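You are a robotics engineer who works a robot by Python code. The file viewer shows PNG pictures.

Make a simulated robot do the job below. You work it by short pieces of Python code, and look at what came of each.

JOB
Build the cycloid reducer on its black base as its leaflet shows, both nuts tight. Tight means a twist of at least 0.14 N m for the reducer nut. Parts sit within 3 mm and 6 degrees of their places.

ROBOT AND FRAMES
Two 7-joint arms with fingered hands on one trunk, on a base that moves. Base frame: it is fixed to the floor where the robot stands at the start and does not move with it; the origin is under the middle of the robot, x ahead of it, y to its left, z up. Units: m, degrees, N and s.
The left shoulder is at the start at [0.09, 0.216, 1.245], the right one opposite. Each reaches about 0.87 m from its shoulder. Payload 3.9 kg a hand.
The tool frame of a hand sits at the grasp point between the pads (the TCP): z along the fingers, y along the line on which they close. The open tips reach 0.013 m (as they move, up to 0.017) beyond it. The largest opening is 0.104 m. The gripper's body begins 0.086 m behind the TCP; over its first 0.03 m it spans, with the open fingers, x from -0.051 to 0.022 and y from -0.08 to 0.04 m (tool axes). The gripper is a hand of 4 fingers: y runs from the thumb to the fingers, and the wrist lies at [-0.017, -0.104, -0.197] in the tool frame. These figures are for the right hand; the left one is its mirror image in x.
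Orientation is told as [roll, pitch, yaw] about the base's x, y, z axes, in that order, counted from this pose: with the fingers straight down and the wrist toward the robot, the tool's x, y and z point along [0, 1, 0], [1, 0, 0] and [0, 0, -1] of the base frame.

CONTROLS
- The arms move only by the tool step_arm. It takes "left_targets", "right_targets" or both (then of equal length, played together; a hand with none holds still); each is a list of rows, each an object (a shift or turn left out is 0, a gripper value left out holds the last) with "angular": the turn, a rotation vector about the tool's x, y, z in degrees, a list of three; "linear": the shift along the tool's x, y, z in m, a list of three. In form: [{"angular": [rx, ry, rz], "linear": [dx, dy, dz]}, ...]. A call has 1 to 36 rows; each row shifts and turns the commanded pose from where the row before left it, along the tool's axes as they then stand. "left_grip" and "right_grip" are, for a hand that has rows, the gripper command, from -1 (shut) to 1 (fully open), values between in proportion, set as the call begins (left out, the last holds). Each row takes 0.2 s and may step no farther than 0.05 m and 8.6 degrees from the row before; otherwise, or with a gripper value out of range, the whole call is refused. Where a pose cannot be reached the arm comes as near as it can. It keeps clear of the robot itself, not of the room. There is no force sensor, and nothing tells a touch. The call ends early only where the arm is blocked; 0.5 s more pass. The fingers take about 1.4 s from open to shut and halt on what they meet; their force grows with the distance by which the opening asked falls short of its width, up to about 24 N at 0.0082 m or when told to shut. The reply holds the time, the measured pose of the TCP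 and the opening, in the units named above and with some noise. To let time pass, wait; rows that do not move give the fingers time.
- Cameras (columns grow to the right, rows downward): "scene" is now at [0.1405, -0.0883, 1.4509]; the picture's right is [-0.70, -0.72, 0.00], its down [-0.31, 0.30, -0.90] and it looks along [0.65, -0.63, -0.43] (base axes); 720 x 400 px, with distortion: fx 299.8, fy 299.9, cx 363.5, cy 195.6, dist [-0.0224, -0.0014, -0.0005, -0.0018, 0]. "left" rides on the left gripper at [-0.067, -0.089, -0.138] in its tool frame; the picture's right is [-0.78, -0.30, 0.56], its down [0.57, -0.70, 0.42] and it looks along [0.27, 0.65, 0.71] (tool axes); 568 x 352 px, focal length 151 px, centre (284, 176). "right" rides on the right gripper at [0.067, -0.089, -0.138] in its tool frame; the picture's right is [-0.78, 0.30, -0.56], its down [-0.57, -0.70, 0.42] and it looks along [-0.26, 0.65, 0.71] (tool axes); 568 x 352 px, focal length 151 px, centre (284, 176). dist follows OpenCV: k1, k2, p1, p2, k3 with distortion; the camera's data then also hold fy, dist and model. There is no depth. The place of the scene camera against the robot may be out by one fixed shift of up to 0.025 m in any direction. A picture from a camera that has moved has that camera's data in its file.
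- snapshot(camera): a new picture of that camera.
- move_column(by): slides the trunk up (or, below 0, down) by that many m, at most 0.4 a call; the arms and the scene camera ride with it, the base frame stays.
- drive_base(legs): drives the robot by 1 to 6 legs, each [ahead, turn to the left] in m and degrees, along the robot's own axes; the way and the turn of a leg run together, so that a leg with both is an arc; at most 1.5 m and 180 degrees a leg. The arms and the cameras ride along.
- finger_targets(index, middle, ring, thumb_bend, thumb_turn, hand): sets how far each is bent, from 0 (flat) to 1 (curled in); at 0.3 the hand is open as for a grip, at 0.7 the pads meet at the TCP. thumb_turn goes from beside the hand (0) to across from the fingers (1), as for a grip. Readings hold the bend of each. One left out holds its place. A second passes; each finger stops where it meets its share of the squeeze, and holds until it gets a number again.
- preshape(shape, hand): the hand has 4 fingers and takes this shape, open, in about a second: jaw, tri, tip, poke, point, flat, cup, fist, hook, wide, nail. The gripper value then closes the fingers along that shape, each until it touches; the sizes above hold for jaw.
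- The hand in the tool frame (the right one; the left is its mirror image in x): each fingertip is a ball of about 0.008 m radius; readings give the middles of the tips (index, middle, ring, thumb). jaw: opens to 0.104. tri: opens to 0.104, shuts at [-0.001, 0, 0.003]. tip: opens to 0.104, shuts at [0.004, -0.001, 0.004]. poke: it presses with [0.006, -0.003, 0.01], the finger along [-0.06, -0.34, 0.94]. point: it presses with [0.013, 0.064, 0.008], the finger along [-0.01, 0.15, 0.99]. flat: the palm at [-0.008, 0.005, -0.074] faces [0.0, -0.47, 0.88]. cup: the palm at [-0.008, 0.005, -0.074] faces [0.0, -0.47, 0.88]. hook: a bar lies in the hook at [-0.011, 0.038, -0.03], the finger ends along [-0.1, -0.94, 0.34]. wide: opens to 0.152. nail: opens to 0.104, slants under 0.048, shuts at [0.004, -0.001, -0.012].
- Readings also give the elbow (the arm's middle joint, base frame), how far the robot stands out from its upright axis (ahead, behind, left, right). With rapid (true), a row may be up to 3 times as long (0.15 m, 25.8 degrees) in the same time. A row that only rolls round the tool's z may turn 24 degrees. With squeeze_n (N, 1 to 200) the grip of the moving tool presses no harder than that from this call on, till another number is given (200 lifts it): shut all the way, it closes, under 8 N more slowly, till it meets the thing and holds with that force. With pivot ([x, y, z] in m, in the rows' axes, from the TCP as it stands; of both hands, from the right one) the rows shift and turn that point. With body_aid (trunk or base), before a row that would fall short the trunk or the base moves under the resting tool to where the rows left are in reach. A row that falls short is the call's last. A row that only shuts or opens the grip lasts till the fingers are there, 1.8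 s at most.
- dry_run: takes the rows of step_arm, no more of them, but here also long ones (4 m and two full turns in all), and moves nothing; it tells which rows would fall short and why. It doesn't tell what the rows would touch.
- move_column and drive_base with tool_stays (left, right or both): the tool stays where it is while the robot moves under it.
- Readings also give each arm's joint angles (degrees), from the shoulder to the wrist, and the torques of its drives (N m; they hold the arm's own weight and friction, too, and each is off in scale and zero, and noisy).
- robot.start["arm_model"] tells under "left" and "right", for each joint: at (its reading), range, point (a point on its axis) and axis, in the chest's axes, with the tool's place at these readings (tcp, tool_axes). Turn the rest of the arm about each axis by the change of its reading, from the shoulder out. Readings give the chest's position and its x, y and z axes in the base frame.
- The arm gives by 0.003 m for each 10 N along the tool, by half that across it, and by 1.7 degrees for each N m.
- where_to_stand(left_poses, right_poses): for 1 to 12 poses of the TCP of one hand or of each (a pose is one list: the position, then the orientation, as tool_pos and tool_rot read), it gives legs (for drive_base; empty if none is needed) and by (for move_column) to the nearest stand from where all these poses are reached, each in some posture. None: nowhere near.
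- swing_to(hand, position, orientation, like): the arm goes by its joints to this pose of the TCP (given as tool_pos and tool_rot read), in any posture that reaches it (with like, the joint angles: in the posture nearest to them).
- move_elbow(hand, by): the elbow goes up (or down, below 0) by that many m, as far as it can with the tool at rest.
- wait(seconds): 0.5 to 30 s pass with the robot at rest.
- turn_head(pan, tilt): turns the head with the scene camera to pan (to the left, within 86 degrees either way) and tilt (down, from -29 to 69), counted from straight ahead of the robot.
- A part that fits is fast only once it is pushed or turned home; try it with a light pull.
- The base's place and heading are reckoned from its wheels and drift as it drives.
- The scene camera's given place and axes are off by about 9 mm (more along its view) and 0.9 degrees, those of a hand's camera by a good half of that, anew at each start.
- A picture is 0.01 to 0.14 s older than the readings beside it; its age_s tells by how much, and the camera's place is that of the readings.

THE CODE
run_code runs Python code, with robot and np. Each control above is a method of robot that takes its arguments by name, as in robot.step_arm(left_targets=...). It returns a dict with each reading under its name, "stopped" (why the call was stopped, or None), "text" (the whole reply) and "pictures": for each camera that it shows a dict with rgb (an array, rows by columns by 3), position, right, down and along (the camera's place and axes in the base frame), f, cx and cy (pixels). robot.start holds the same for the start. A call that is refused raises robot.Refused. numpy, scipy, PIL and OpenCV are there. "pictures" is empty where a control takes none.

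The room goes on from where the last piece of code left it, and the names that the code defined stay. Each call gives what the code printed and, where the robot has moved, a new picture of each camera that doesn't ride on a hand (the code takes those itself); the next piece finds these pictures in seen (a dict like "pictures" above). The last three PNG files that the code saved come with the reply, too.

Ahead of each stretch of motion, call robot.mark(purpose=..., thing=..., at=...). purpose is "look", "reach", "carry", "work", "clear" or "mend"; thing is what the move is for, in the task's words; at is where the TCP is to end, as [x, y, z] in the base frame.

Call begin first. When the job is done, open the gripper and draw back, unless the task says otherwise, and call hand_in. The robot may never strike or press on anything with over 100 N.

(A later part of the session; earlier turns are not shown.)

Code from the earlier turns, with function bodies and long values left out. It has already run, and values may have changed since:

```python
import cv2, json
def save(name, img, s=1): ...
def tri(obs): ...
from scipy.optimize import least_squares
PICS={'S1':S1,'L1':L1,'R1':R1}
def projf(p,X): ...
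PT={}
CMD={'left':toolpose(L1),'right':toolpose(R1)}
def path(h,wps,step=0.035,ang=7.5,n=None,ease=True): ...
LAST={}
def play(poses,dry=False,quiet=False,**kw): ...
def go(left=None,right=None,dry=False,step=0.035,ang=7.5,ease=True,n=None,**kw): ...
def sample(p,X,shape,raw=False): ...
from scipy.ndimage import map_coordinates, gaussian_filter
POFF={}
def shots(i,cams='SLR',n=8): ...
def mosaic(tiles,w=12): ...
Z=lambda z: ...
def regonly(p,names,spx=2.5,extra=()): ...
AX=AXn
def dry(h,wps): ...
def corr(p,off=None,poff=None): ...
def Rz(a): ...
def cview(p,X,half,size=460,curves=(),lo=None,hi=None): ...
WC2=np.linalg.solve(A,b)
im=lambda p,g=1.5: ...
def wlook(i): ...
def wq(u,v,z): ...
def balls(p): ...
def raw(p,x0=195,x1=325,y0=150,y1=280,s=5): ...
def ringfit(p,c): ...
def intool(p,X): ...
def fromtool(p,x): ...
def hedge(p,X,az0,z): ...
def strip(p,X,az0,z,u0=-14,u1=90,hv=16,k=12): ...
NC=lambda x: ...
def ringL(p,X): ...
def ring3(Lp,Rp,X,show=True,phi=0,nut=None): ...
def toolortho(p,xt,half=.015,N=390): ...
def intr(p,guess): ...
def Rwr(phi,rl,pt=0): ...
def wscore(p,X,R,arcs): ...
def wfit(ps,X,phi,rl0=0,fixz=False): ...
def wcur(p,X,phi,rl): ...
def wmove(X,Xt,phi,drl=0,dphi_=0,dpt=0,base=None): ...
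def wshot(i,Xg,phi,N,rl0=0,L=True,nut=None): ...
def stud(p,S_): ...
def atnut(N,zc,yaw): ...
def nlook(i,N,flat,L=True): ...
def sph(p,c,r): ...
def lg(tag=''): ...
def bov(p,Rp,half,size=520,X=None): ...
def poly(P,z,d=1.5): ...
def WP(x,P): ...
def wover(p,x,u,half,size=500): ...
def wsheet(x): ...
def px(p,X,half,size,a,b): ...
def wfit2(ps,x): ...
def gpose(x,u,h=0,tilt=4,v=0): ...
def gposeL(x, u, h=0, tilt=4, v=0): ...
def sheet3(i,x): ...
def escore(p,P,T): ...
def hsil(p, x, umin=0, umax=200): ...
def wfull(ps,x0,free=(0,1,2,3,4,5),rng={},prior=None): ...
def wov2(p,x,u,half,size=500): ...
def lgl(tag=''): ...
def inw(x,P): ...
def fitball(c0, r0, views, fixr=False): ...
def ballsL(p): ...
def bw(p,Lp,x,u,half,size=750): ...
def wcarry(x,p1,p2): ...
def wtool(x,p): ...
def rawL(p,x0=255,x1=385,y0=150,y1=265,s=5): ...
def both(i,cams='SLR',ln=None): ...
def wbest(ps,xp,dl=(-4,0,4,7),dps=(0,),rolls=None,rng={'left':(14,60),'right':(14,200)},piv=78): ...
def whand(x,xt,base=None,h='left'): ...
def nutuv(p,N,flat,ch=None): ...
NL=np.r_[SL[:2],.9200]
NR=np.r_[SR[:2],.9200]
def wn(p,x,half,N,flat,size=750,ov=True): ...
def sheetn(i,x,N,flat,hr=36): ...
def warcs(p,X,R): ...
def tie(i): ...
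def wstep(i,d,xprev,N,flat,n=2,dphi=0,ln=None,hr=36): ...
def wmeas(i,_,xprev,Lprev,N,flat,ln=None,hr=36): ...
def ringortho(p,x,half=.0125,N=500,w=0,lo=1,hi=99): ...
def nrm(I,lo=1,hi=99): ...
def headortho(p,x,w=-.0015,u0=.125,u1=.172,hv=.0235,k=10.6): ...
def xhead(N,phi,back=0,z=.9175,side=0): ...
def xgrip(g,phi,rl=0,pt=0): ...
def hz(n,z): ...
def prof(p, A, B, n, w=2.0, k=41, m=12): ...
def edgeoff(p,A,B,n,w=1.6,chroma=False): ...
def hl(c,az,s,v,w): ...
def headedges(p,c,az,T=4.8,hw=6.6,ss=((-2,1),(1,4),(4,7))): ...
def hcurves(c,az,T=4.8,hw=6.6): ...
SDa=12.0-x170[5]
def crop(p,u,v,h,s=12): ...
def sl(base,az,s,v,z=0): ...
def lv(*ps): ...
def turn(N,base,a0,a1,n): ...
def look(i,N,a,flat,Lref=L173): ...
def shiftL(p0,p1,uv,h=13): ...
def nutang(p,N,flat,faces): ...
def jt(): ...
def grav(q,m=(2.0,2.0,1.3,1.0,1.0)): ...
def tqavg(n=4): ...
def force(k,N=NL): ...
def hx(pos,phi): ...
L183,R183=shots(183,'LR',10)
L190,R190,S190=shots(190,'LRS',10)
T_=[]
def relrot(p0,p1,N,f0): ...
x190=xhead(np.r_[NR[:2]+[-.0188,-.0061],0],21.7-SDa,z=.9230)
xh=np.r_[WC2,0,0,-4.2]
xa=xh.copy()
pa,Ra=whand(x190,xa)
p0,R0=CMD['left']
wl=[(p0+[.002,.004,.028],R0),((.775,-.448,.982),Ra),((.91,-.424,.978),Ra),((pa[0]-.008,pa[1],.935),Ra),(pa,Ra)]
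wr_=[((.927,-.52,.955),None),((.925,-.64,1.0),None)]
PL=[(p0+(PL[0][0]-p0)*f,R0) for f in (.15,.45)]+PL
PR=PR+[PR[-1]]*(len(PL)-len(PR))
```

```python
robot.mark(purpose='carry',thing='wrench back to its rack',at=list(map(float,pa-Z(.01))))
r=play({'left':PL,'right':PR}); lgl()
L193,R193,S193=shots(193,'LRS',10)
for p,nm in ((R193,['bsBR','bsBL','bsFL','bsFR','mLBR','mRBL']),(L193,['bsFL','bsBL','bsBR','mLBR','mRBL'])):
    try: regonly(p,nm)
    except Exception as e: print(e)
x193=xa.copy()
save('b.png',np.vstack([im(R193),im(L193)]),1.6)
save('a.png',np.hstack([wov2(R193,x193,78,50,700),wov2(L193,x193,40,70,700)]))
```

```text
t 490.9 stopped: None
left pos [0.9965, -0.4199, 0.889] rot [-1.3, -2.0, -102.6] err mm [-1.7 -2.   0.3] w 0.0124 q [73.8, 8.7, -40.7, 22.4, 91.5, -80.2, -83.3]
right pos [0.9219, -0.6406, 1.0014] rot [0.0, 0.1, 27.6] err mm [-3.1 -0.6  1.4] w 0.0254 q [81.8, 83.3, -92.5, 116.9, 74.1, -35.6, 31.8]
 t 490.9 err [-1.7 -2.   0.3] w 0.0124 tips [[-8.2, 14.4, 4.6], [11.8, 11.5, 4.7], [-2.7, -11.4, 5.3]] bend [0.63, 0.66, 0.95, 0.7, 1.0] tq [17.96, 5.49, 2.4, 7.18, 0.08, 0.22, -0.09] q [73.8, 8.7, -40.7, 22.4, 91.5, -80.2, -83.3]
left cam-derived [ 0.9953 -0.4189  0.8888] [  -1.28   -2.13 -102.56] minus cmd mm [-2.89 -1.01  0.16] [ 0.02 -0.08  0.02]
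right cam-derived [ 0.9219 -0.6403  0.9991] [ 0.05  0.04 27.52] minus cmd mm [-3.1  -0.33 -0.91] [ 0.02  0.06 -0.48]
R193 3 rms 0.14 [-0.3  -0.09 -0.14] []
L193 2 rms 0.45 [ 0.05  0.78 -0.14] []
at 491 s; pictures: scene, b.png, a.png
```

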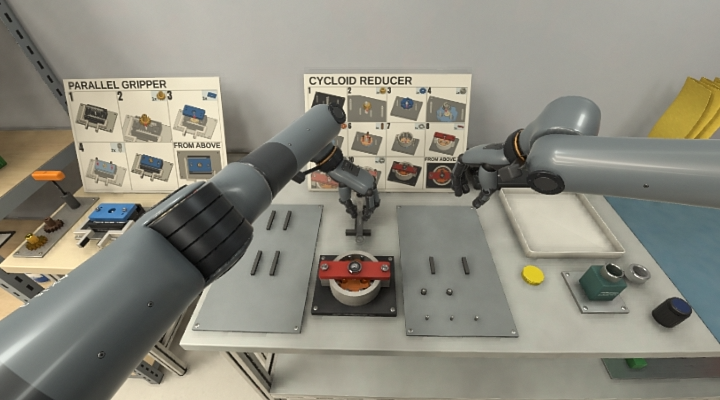

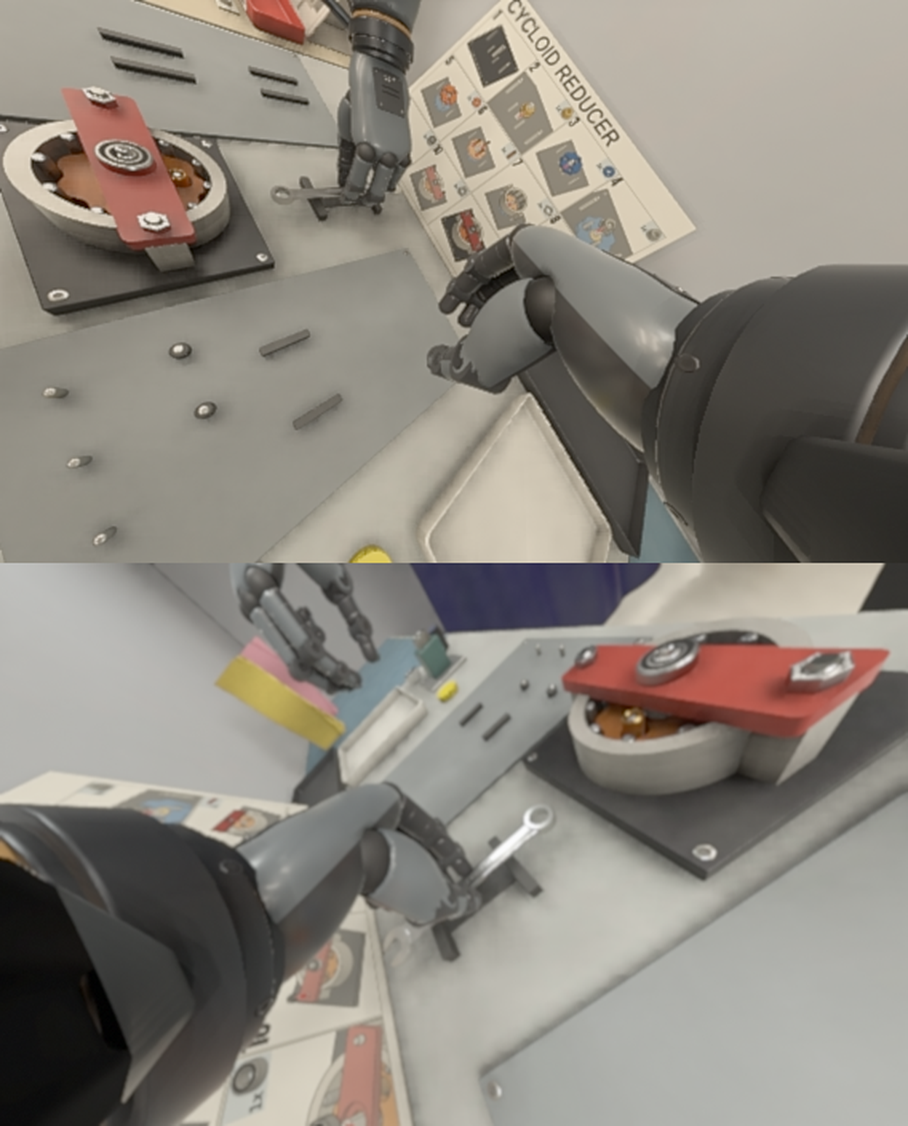

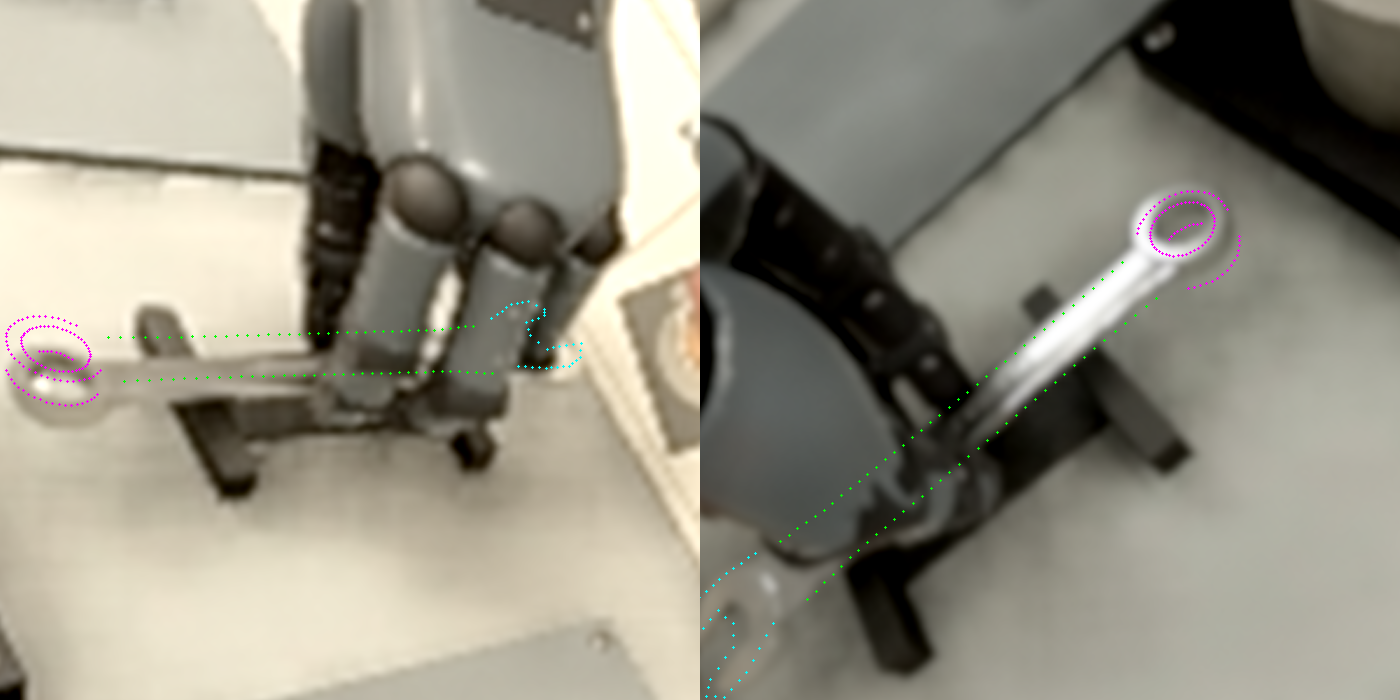

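```python
a=px(R193,WP(x193,[[.078,0,0]])[0],50,700,58,372); b=px(L193,WP(x193,[[.04,0,0]])[0],70,700,1180-700,223)
print(tri([a,b]) if True else 0)
x0=x193.copy(); x0[:3]+=[-.001,-.004,-.004]; x0[4]=-1.5; x0[5]+=1
xf,s=wbest([L193,R193],x0,dl=(-1,0,1),dps=(-1,0,1),rng={'left':(14,60),'right':(14,58)}); print(xf.round(4),s)
save('a.png',np.hstack([wov2(R193,xf,78,50,700),wov2(L193,xf,70,70,700)]))
print(WP(xf,[[.035,0,-.007],[.115,0,-.007],[.15,0,-.0045]]).round(4))
```

```text
(array([ 0.91656665, -0.41673082,  0.8840728 ]), [0.0003, 0.0003])
[ 0.9161 -0.4173  0.8817 -0.6626  0.3149 -2.8956] 445.1326902006195
[[ 0.951  -0.4191  0.8745]
 [ 1.0309 -0.4232  0.8741]
 [ 1.0658 -0.4249  0.8764]]
at 491 s; pictures: a.png
```

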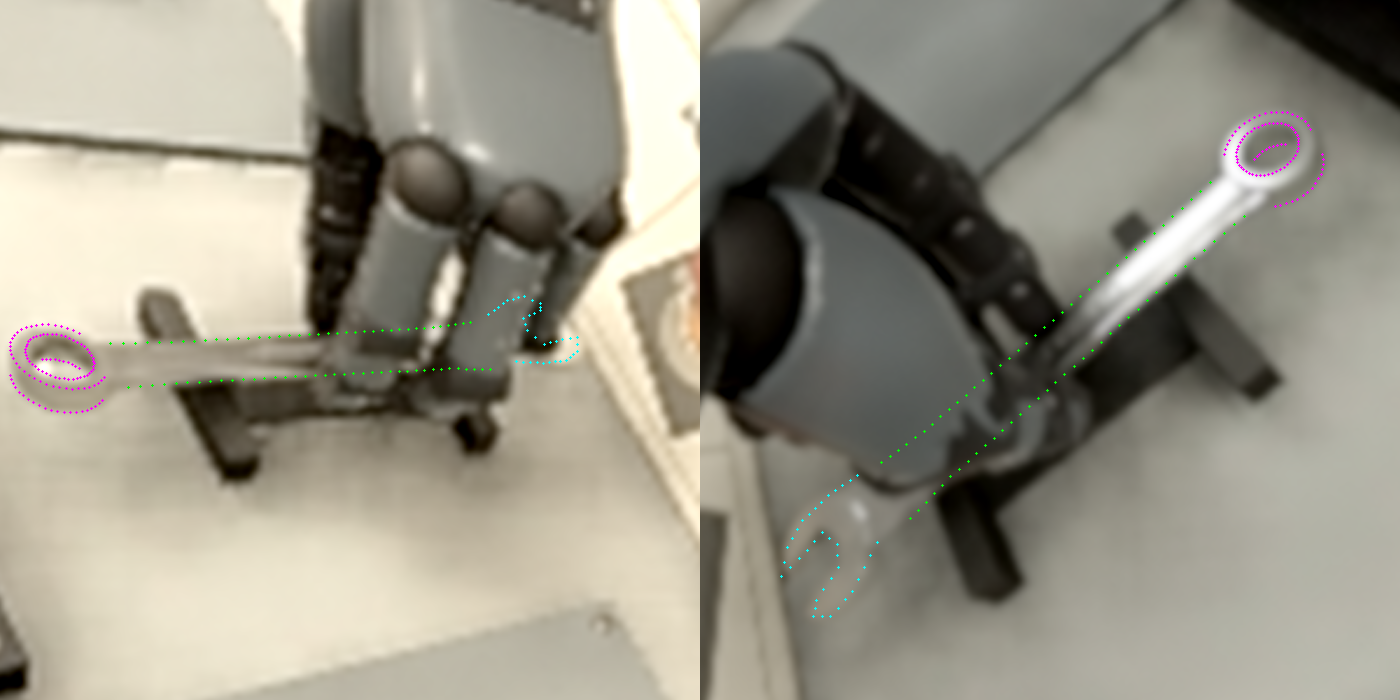

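```python
xf2=xf.copy(); xf2[2]+=.0006; xf2[3]=-.3
pd_,Rd=whand(xf2,xh); print(pd_-CMD['left'][0])
r=go(left=[(pd_+Z(.003),Rd),(pd_,Rd)],n=4); lgl()
L194,R194=shots(194,'LR',10); POFF['R194']=POFF['R193'].copy(); POFF['L194']=POFF['L193'].copy()
xg,s=wbest([L194,R194],xh,dl=(-1,0,1),dps=(0,),rng={'left':(14,60),'right':(14,58)}); print(xg.round(4),s)
save('a.png',np.hstack([wov2(R194,xh,78,50,700),wov2(L194,xh,70,70,700)])); save('b.png',lv(L193,L194))
```

```text
[ 0.00161839  0.00296391 -0.0068837 ]
t 491.3 stopped: None
left pos [0.9968, -0.4198, 0.8894] rot [-1.3, -2.0, -102.6] err mm [-3.  -4.9  7.6] w 0.0124 q [73.8, 8.7, -40.8, 22.4, 91.5, -80.2, -83.2]
 t 491.3 err [-3.  -4.9  7.6] w 0.0124 tips [[-8.2, 14.4, 4.6], [11.8, 11.5, 4.7], [-2.7, -11.4, 5.3]] bend [0.63, 0.66, 0.95, 0.7, 1.0] tq [17.7, 5.32, 2.98, 6.24, -0.05, -0.04, -0.08] q [73.8, 8.7, -40.8, 22.4, 91.5, -80.2, -83.2]
left cam-derived [ 0.9955 -0.4187  0.8891] [  -1.24   -2.1  -102.53] minus cmd mm [-4.26 -3.8   7.33] [-0.24  0.22  1.35]
right cam-derived [ 0.9219 -0.6402  0.9992] [ 0.04  0.04 27.52] minus cmd mm [-3.09 -0.24 -0.81] [ 0.02  0.05 -0.48]
[ 0.9204 -0.4117  0.8746 -0.5743  2.6097 -0.5964] 384.8556163775821
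at 491 s; pictures: scene, a.png, b.png
```

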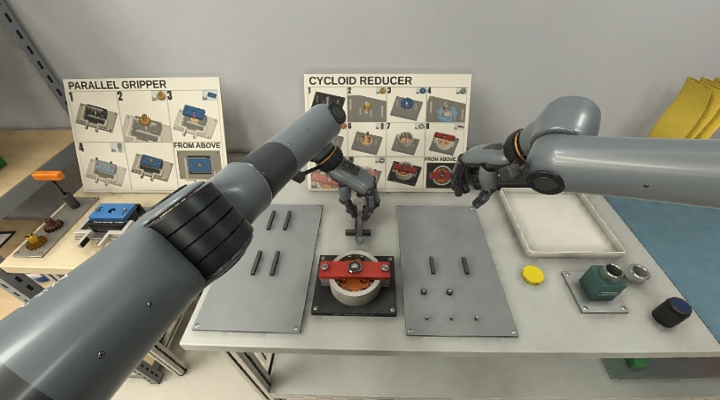

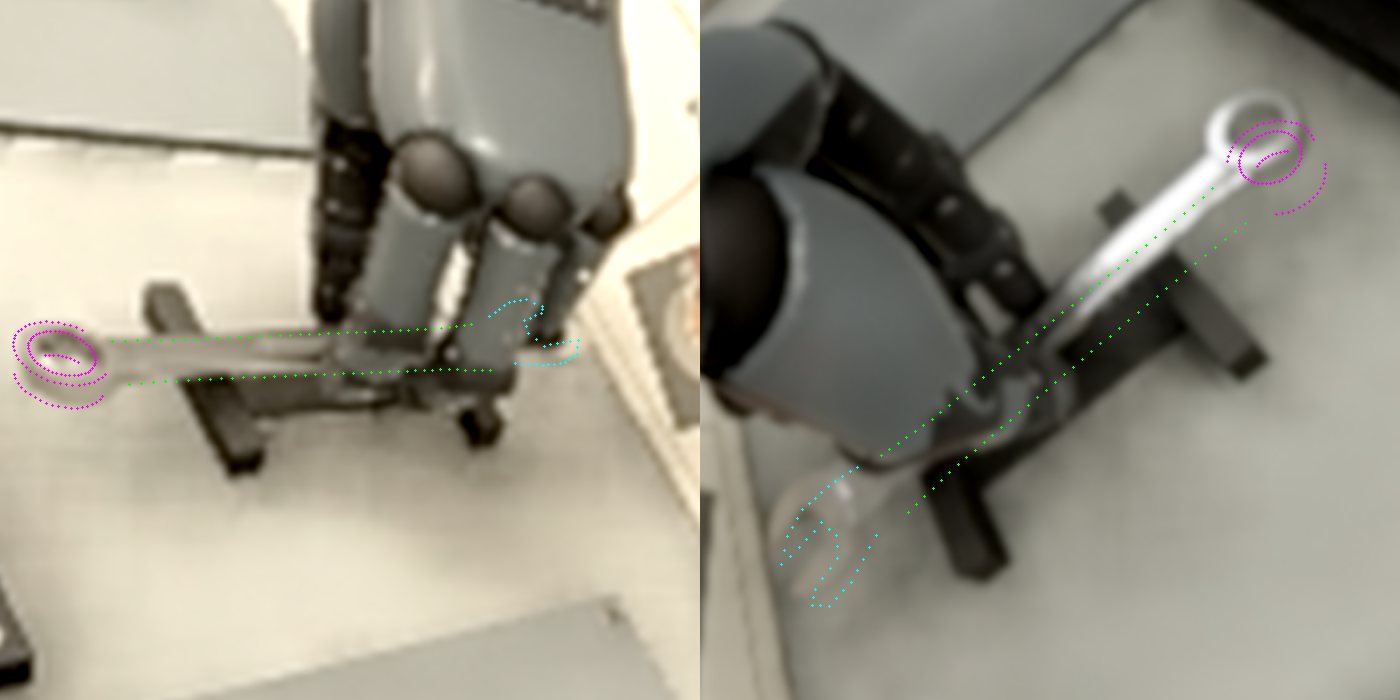

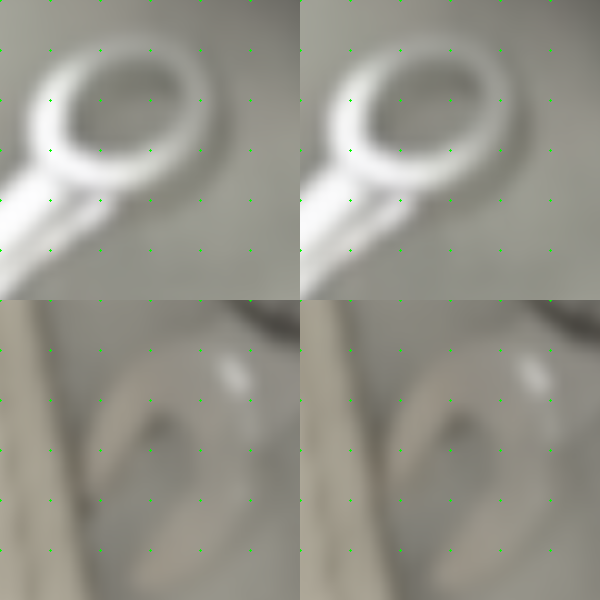

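```python
print(r['text'][:1800])
CMD['left']=(pa,Ra)
```

```text
time: 491.3
left_tool_pos: [0.9968, -0.4198, 0.8894]
left_tool_rot: [-1.3, -2.0, -102.6]
left_width: 0.0124
left_shape: fingers
left_bend: [0.63, 0.66, 0.95, 0.7, 1.0]
left_fingertips: [[-0.0082, 0.0144, 0.0046], [0.0118, 0.0115, 0.0047], [0.0299, -0.0069, -0.0541], [-0.0027, -0.0114, 0.0053]]
left_joint angles: [73.8, 8.7, -40.8, 22.4, 91.5, -80.2, -83.2]
left_joint torques: [17.7, 5.32, 2.98, 6.24, -0.05, -0.04, -0.08]
left_elbow: [0.7049, -0.2422, 1.1642]
left hand out of reach, approached as far as the arm can: row 1 (row 1: the arm is stretched; short by 0.003 m and 0.0 degrees)
right_tool_pos: [0.9219, -0.6405, 1.0015]
right_tool_rot: [0.0, 0.1, 27.6]
right_width: 0.0254
right_shape: tri
right_bend: [0.61, 0.61, 0.95, 0.6, 1.0]
right_fingertips: [[0.0093, 0.02, 0.0039], [-0.0114, 0.02, 0.0032], [-0.0298, -0.0076, -0.0541], [0.001, -0.0212, 0.003]]
right_joint angles: [81.8, 83.3, -92.5, 116.9, 74.1, -35.6, 31.8]
right_joint torques: [14.31, 4.27, 10.66, -1.16, -1.0, 0.56, -0.11]
right_elbow: [0.5504, -0.8801, 1.2955]
left joints allow a turn about the tool's z of: [0.0, 0.0]
trunk travel left (down, up): [-0.675, 0.265]
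robot x, y, heading: [0.3295, -0.405, -1.9]
stands out: [0.752, 0.241, 0.29, 0.543]
chest position: [0.3319, -0.408, 1.2245]
chest axes: [[0.9995, -0.0323, -0.0003], [0.0323, 0.9995, -0.0002], [0.0003, 0.0001, 1.0]]
head pan, tilt: [-0.1, 42.0]
at 491 s; pictures: none, as the robot has not moved
```

```python
r=robot.move_column(by=-.0075); LAST.update(r); print(r['stopped'],r['left_tool_pos'],r['chest position'])
CMD['left']=(np.array([.9965,-.4195,.8815]),Ra); CMD['right']=(CMD['right'][0]-Z(.0075),CMD['right'][1]); lgl()
L195,R195=shots(195,'LR',10)
for p,nm in ((R195,['bsBR','bsBL','bsFL','bsFR','mLBR','mRBL']),(L195,['bsFL','bsBL','bsBR','mLBR','mRBL'])): regonly(p,nm)
x0=xf.copy(); x0[2]-=.007
xg,s=wbest([L195,R195],x0,dl=(-1,0,1),dps=(0,),rng={'left':(14,60),'right':(14,58)}); print(xg.round(4),s)
print(WP(xg,[[.035,0,-.007],[.115,0,-.007]]).round(4))
save('a.png',np.hstack([wov2(R195,xg,78,50,700),wov2(L195,xg,70,70,700)])); save('b.png',lv(L193,L195))
```

```text
None [0.9964, -0.4196, 0.8823] [0.3329, -0.4079, 1.2169]
 t 492.2 err [-0.1 -0.1  0.8] w 0.0124 tips [[-8.2, 14.4, 4.6], [11.8, 11.5, 4.7], [-2.7, -11.4, 5.3]] bend [0.63, 0.66, 0.95, 0.7, 1.0] tq [16.93, 4.19, 2.56, 6.65, -0.02, 0.11, -0.12] q [74.1, 8.4, -40.2, 21.7, 91.2, -80.4, -83.5]
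left cam-derived [ 0.9949 -0.4189  0.8818] [  -1.34   -2.06 -102.6 ] minus cmd mm [-1.59  0.56  0.26] [ 0.1  -0.03 -0.02]
right cam-derived [ 0.9234 -0.6399  0.9916] [1.500e-01 1.000e-02 2.764e+01] minus cmd mm [-1.62  0.07 -0.9 ] [ 0.13  0.08 -0.36]
R195 3 rms 0.24 [-0.79 -0.68 -0.25] []
L195 2 rms 0.44 [ 0.38  0.05 -0.04] []
[ 0.916  -0.4178  0.8752  0.7205  0.4345 -2.6852] 434.70198039522325
[[ 0.9509 -0.4194  0.8679]
 [ 1.0309 -0.4231  0.8673]]
at 492 s; pictures: scene, a.png, b.png
```

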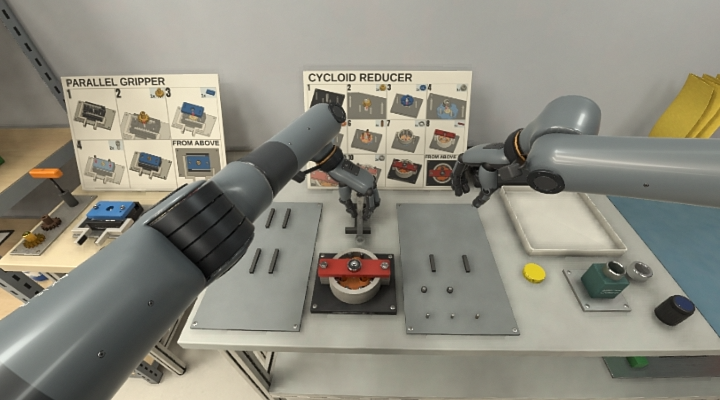

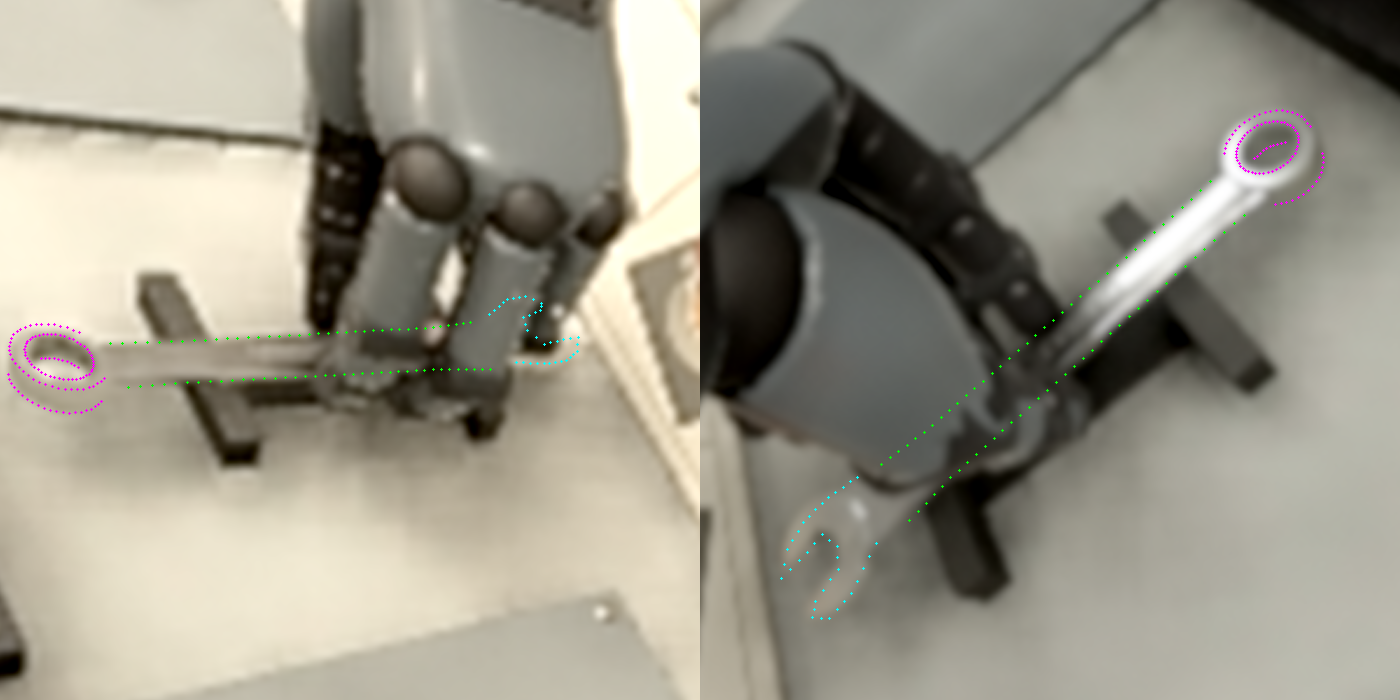

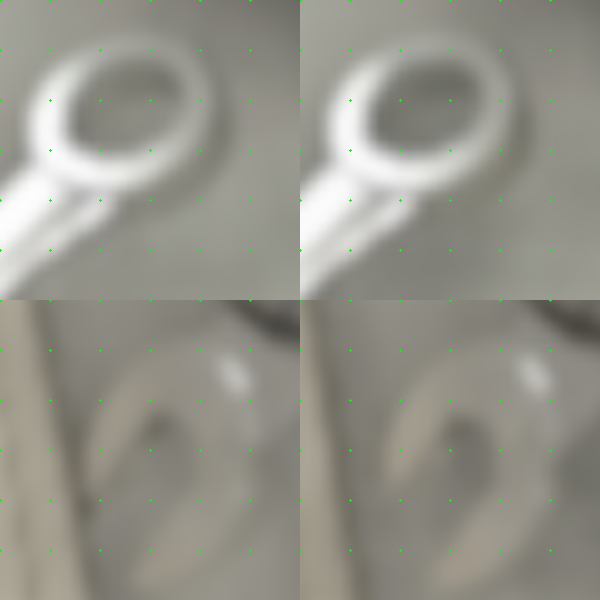

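```python
robot.mark(purpose='clear',thing='wrench',at=[.90,-.22,1.03])
r=robot.finger_targets(index=.53,middle=.55,thumb_bend=.57,hand='left'); LAST.update(r); lgl()
L196,R196=shots(196,'LR',10); POFF['R196']=POFF['R195'].copy(); POFF['L196']=POFF['L195'].copy()
save('a.png',np.hstack([wov2(R196,xg,78,50,700),wov2(L196,xg,70,70,700)]))
p0=CMD['left'][0]
wl=[(p0+[-.001,0,.035],None),((.975,-.37,.985),None),((.90,-.22,1.03),None)]
dry('left',wl)
```

```text
t 493.4 err [-0.1  0.   0.8] w 0.0301 tips [[-8.9, 22.2, 4.4], [10.7, 19.2, 4.7], [0.3, -21.9, 3.3]] bend [0.58, 0.61, 0.95, 0.61, 1.0] tq [17.39, 5.24, 1.99, 6.43, -0.05, -0.03, -0.16] q [74.1, 8.4, -40.2, 21.7, 91.1, -80.4, -83.5]
left cam-derived [ 0.9949 -0.4188  0.8817] [  -1.34   -2.06 -102.6 ] minus cmd mm [-1.61  0.68  0.24] [ 0.1  -0.03 -0.03]
right cam-derived [ 0.9234 -0.6398  0.9914] [1.500e-01 2.000e-02 2.765e+01] minus cmd mm [-1.65  0.18 -1.12] [ 0.13  0.09 -0.35]
every row is in reach
at 493 s; pictures: scene, a.png
```

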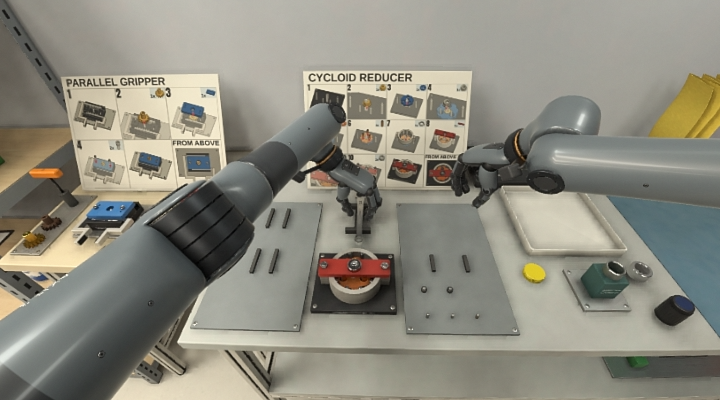

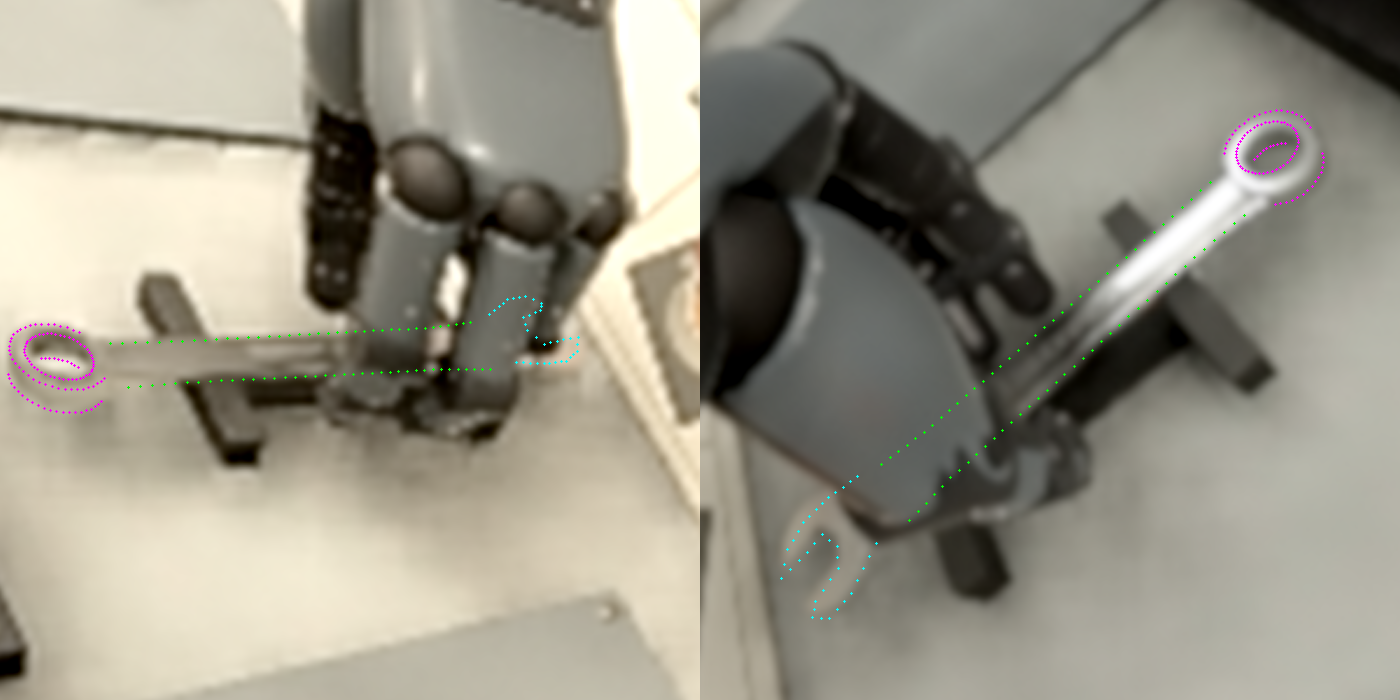

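```python
r=play({'left':[(p0+d,Ra) for d in (np.array([-.0005,0,.008]),np.array([-.002,0,.027]),np.array([-.008,.004,.052]))]},quiet=True)
wl=[((.96,-.36,.99),None),((.85,-.20,1.03),None)]
r=go(left=wl,right=[((.88,-.66,1.02),None)],left_grip=1.0,right_grip=1.0)
L197,R197,S197=shots(197,'LRS',10)
for p,nm in ((R197,['bsBR','bsBL','bsFL','bsFR','mLBR','mRBL']),(L197,['bsFL','bsBL','bsBR','bsFR','mLBR','mLFR','mRBL'])):
    try: regonly(p,nm)
    except Exception as e: print(e)
save('a.png',np.vstack([im(R197,1.2),im(L197,1.2)]),1.6)
C=np.r_[AX[:2],.90]
save('b.png',np.hstack([cview(S197,C+[.03,0,0],62,700),cview(R197,C,75,700)]))
print(nutuv(R197,NL,-57)[1:],nutuv(R197,NR,-8)[1:])
```

```text
t 497.0 stopped: None
left pos [0.8483, -0.1987, 1.031] rot [-1.4, -2.0, -102.6] err mm [-1.7  1.3  1. ] w 0.104 q [37.2, 61.2, -17.6, 103.6, 109.8, -95.4, -56.8]
right pos [0.8776, -0.659, 1.0204] rot [0.1, 0.0, 27.6] err mm [-2.4  1.   0.4] w 0.0963 q [83.2, 94.4, -90.8, 127.0, 78.0, -37.8, 29.0]
left cam-derived [ 0.8498 -0.1978  1.0312] [  -1.45   -2.11 -102.67] minus cmd mm [-0.24  2.22  1.2 ] [ 0.08  0.09 -0.09]
right cam-derived [ 0.8777 -0.6595  1.019 ] [ 0.    0.04 27.69] minus cmd mm [-2.3   0.54 -1.03] [-0.02  0.04 -0.31]
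R197 5 rms 0.37 [-0.48 -0.23  0.08] [('mRBL', [1.0, -0.3])]
L197 3 rms 1.36 [ 0.06 -0.03  0.19] [('bsBR', [-1.8, -2.7])]
(array([-0.03726032, -0.10696148,  3.99467874]), np.float64(81.18306732177734)) (array([ 0.19750109, -0.0702987 ,  2.340028  ]), np.float64(103.27104949951172))
at 498 s; pictures: scene, a.png, b.png
```

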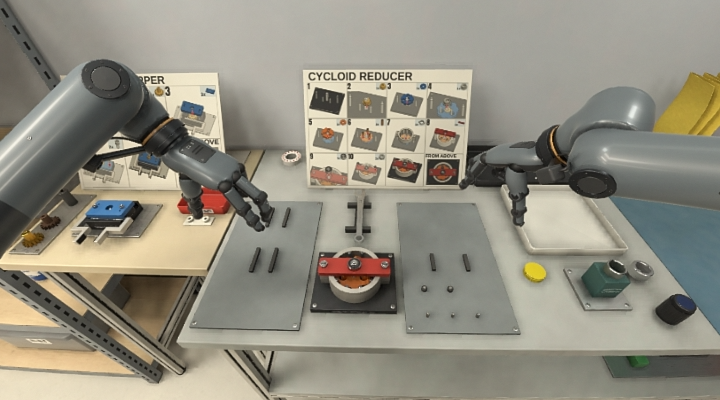

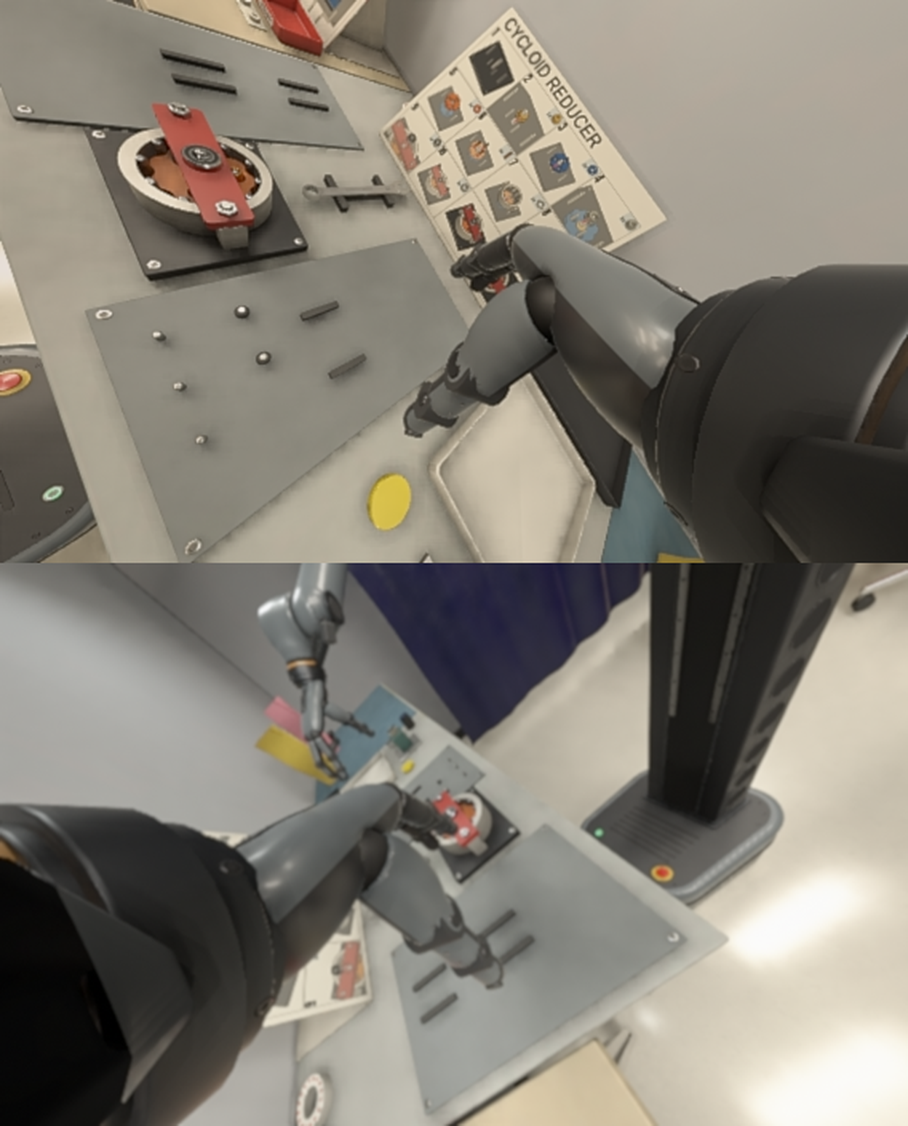

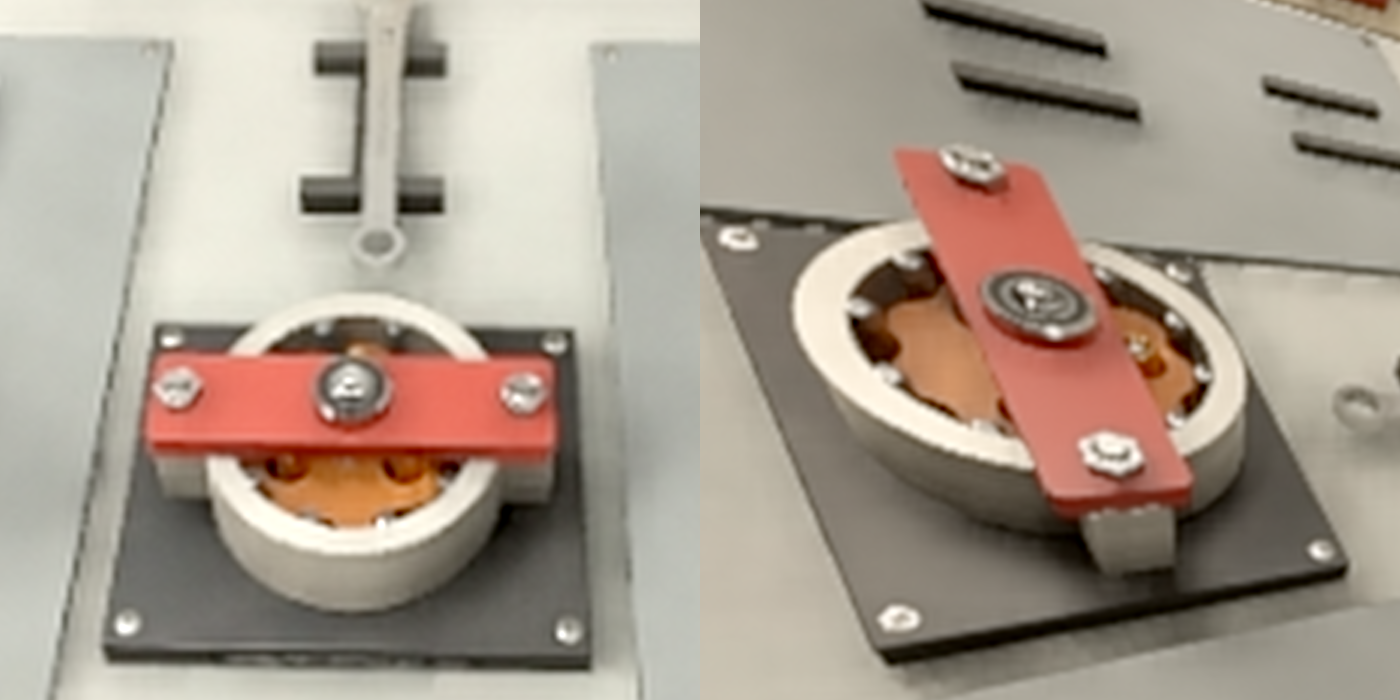

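```python
print([k for k in PICS if k.startswith('S')][:8])
A,B,C_,D=[np.array(PT[k]) for k in ('lfTL','lfTR','lfBR','lfBL')]
def leaf(p,W=900,H=640):
    u,v=np.meshgrid(np.linspace(0,1,W),np.linspace(0,1,H)); u=u.ravel()[:,None]; v=v.ravel()[:,None]
    P=(1-v)*((1-u)*A+u*B)+v*((1-u)*D+u*C_); return np.clip(sample(p,P,(H,W),False),0,255).astype(np.uint8)
save('a.png',leaf(S197,1200,850))
ks=[k for k in PICS if k.startswith('S')]
def top(p): 
    if 'f32' not in p: p['f32']=p['rgb'].astype(np.float32)
    X,Y=np.meshgrid(np.arange(.35,-1.15,-.00125),np.arange(1.3,.65,-.00125)); P=np.c_[Y.ravel(),X.ravel(),np.full(X.size,.858)]
    return np.clip(sample(p,P,X.shape,False),0,255).astype(np.uint8)
save('b.png',np.vstack([top(PICS[ks[1]]),top(S197)]))
```

```text
['S1', 'S2', 'S3', 'S4', 'S5', 'S32', 'S33', 'S35']
at 498 s; pictures: a.png, b.png
```

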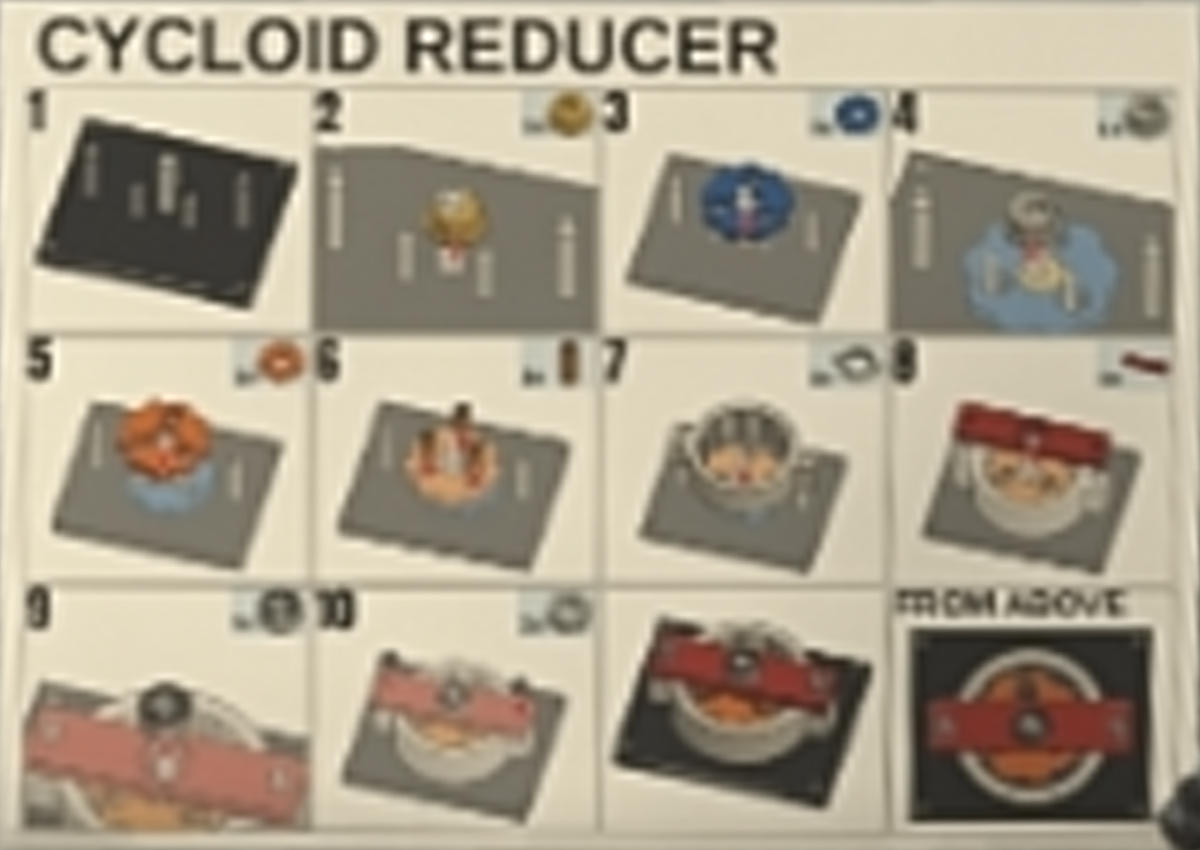

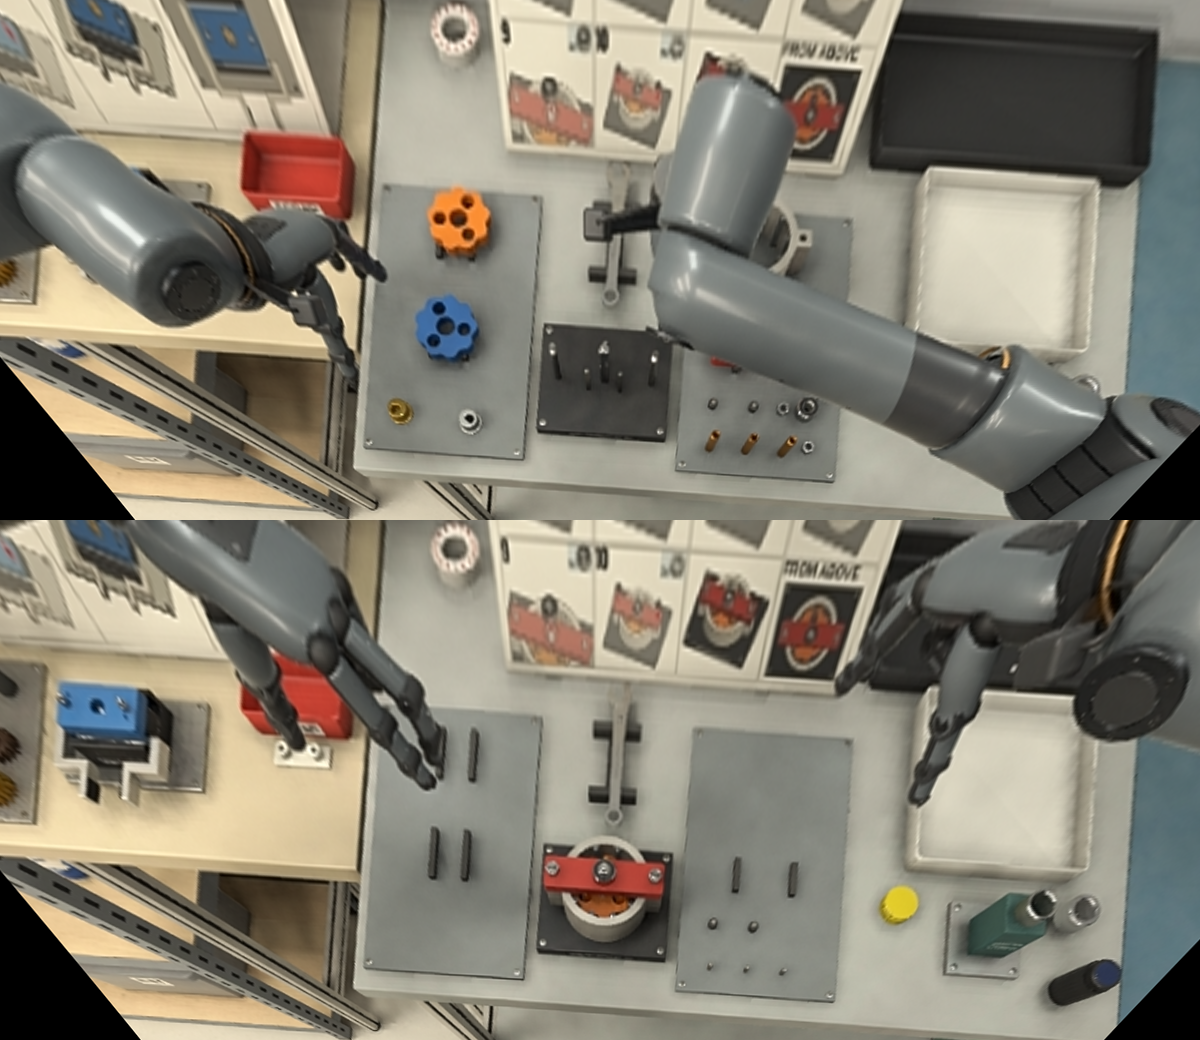

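Request:
hand_in()

```text
Handed in.
```

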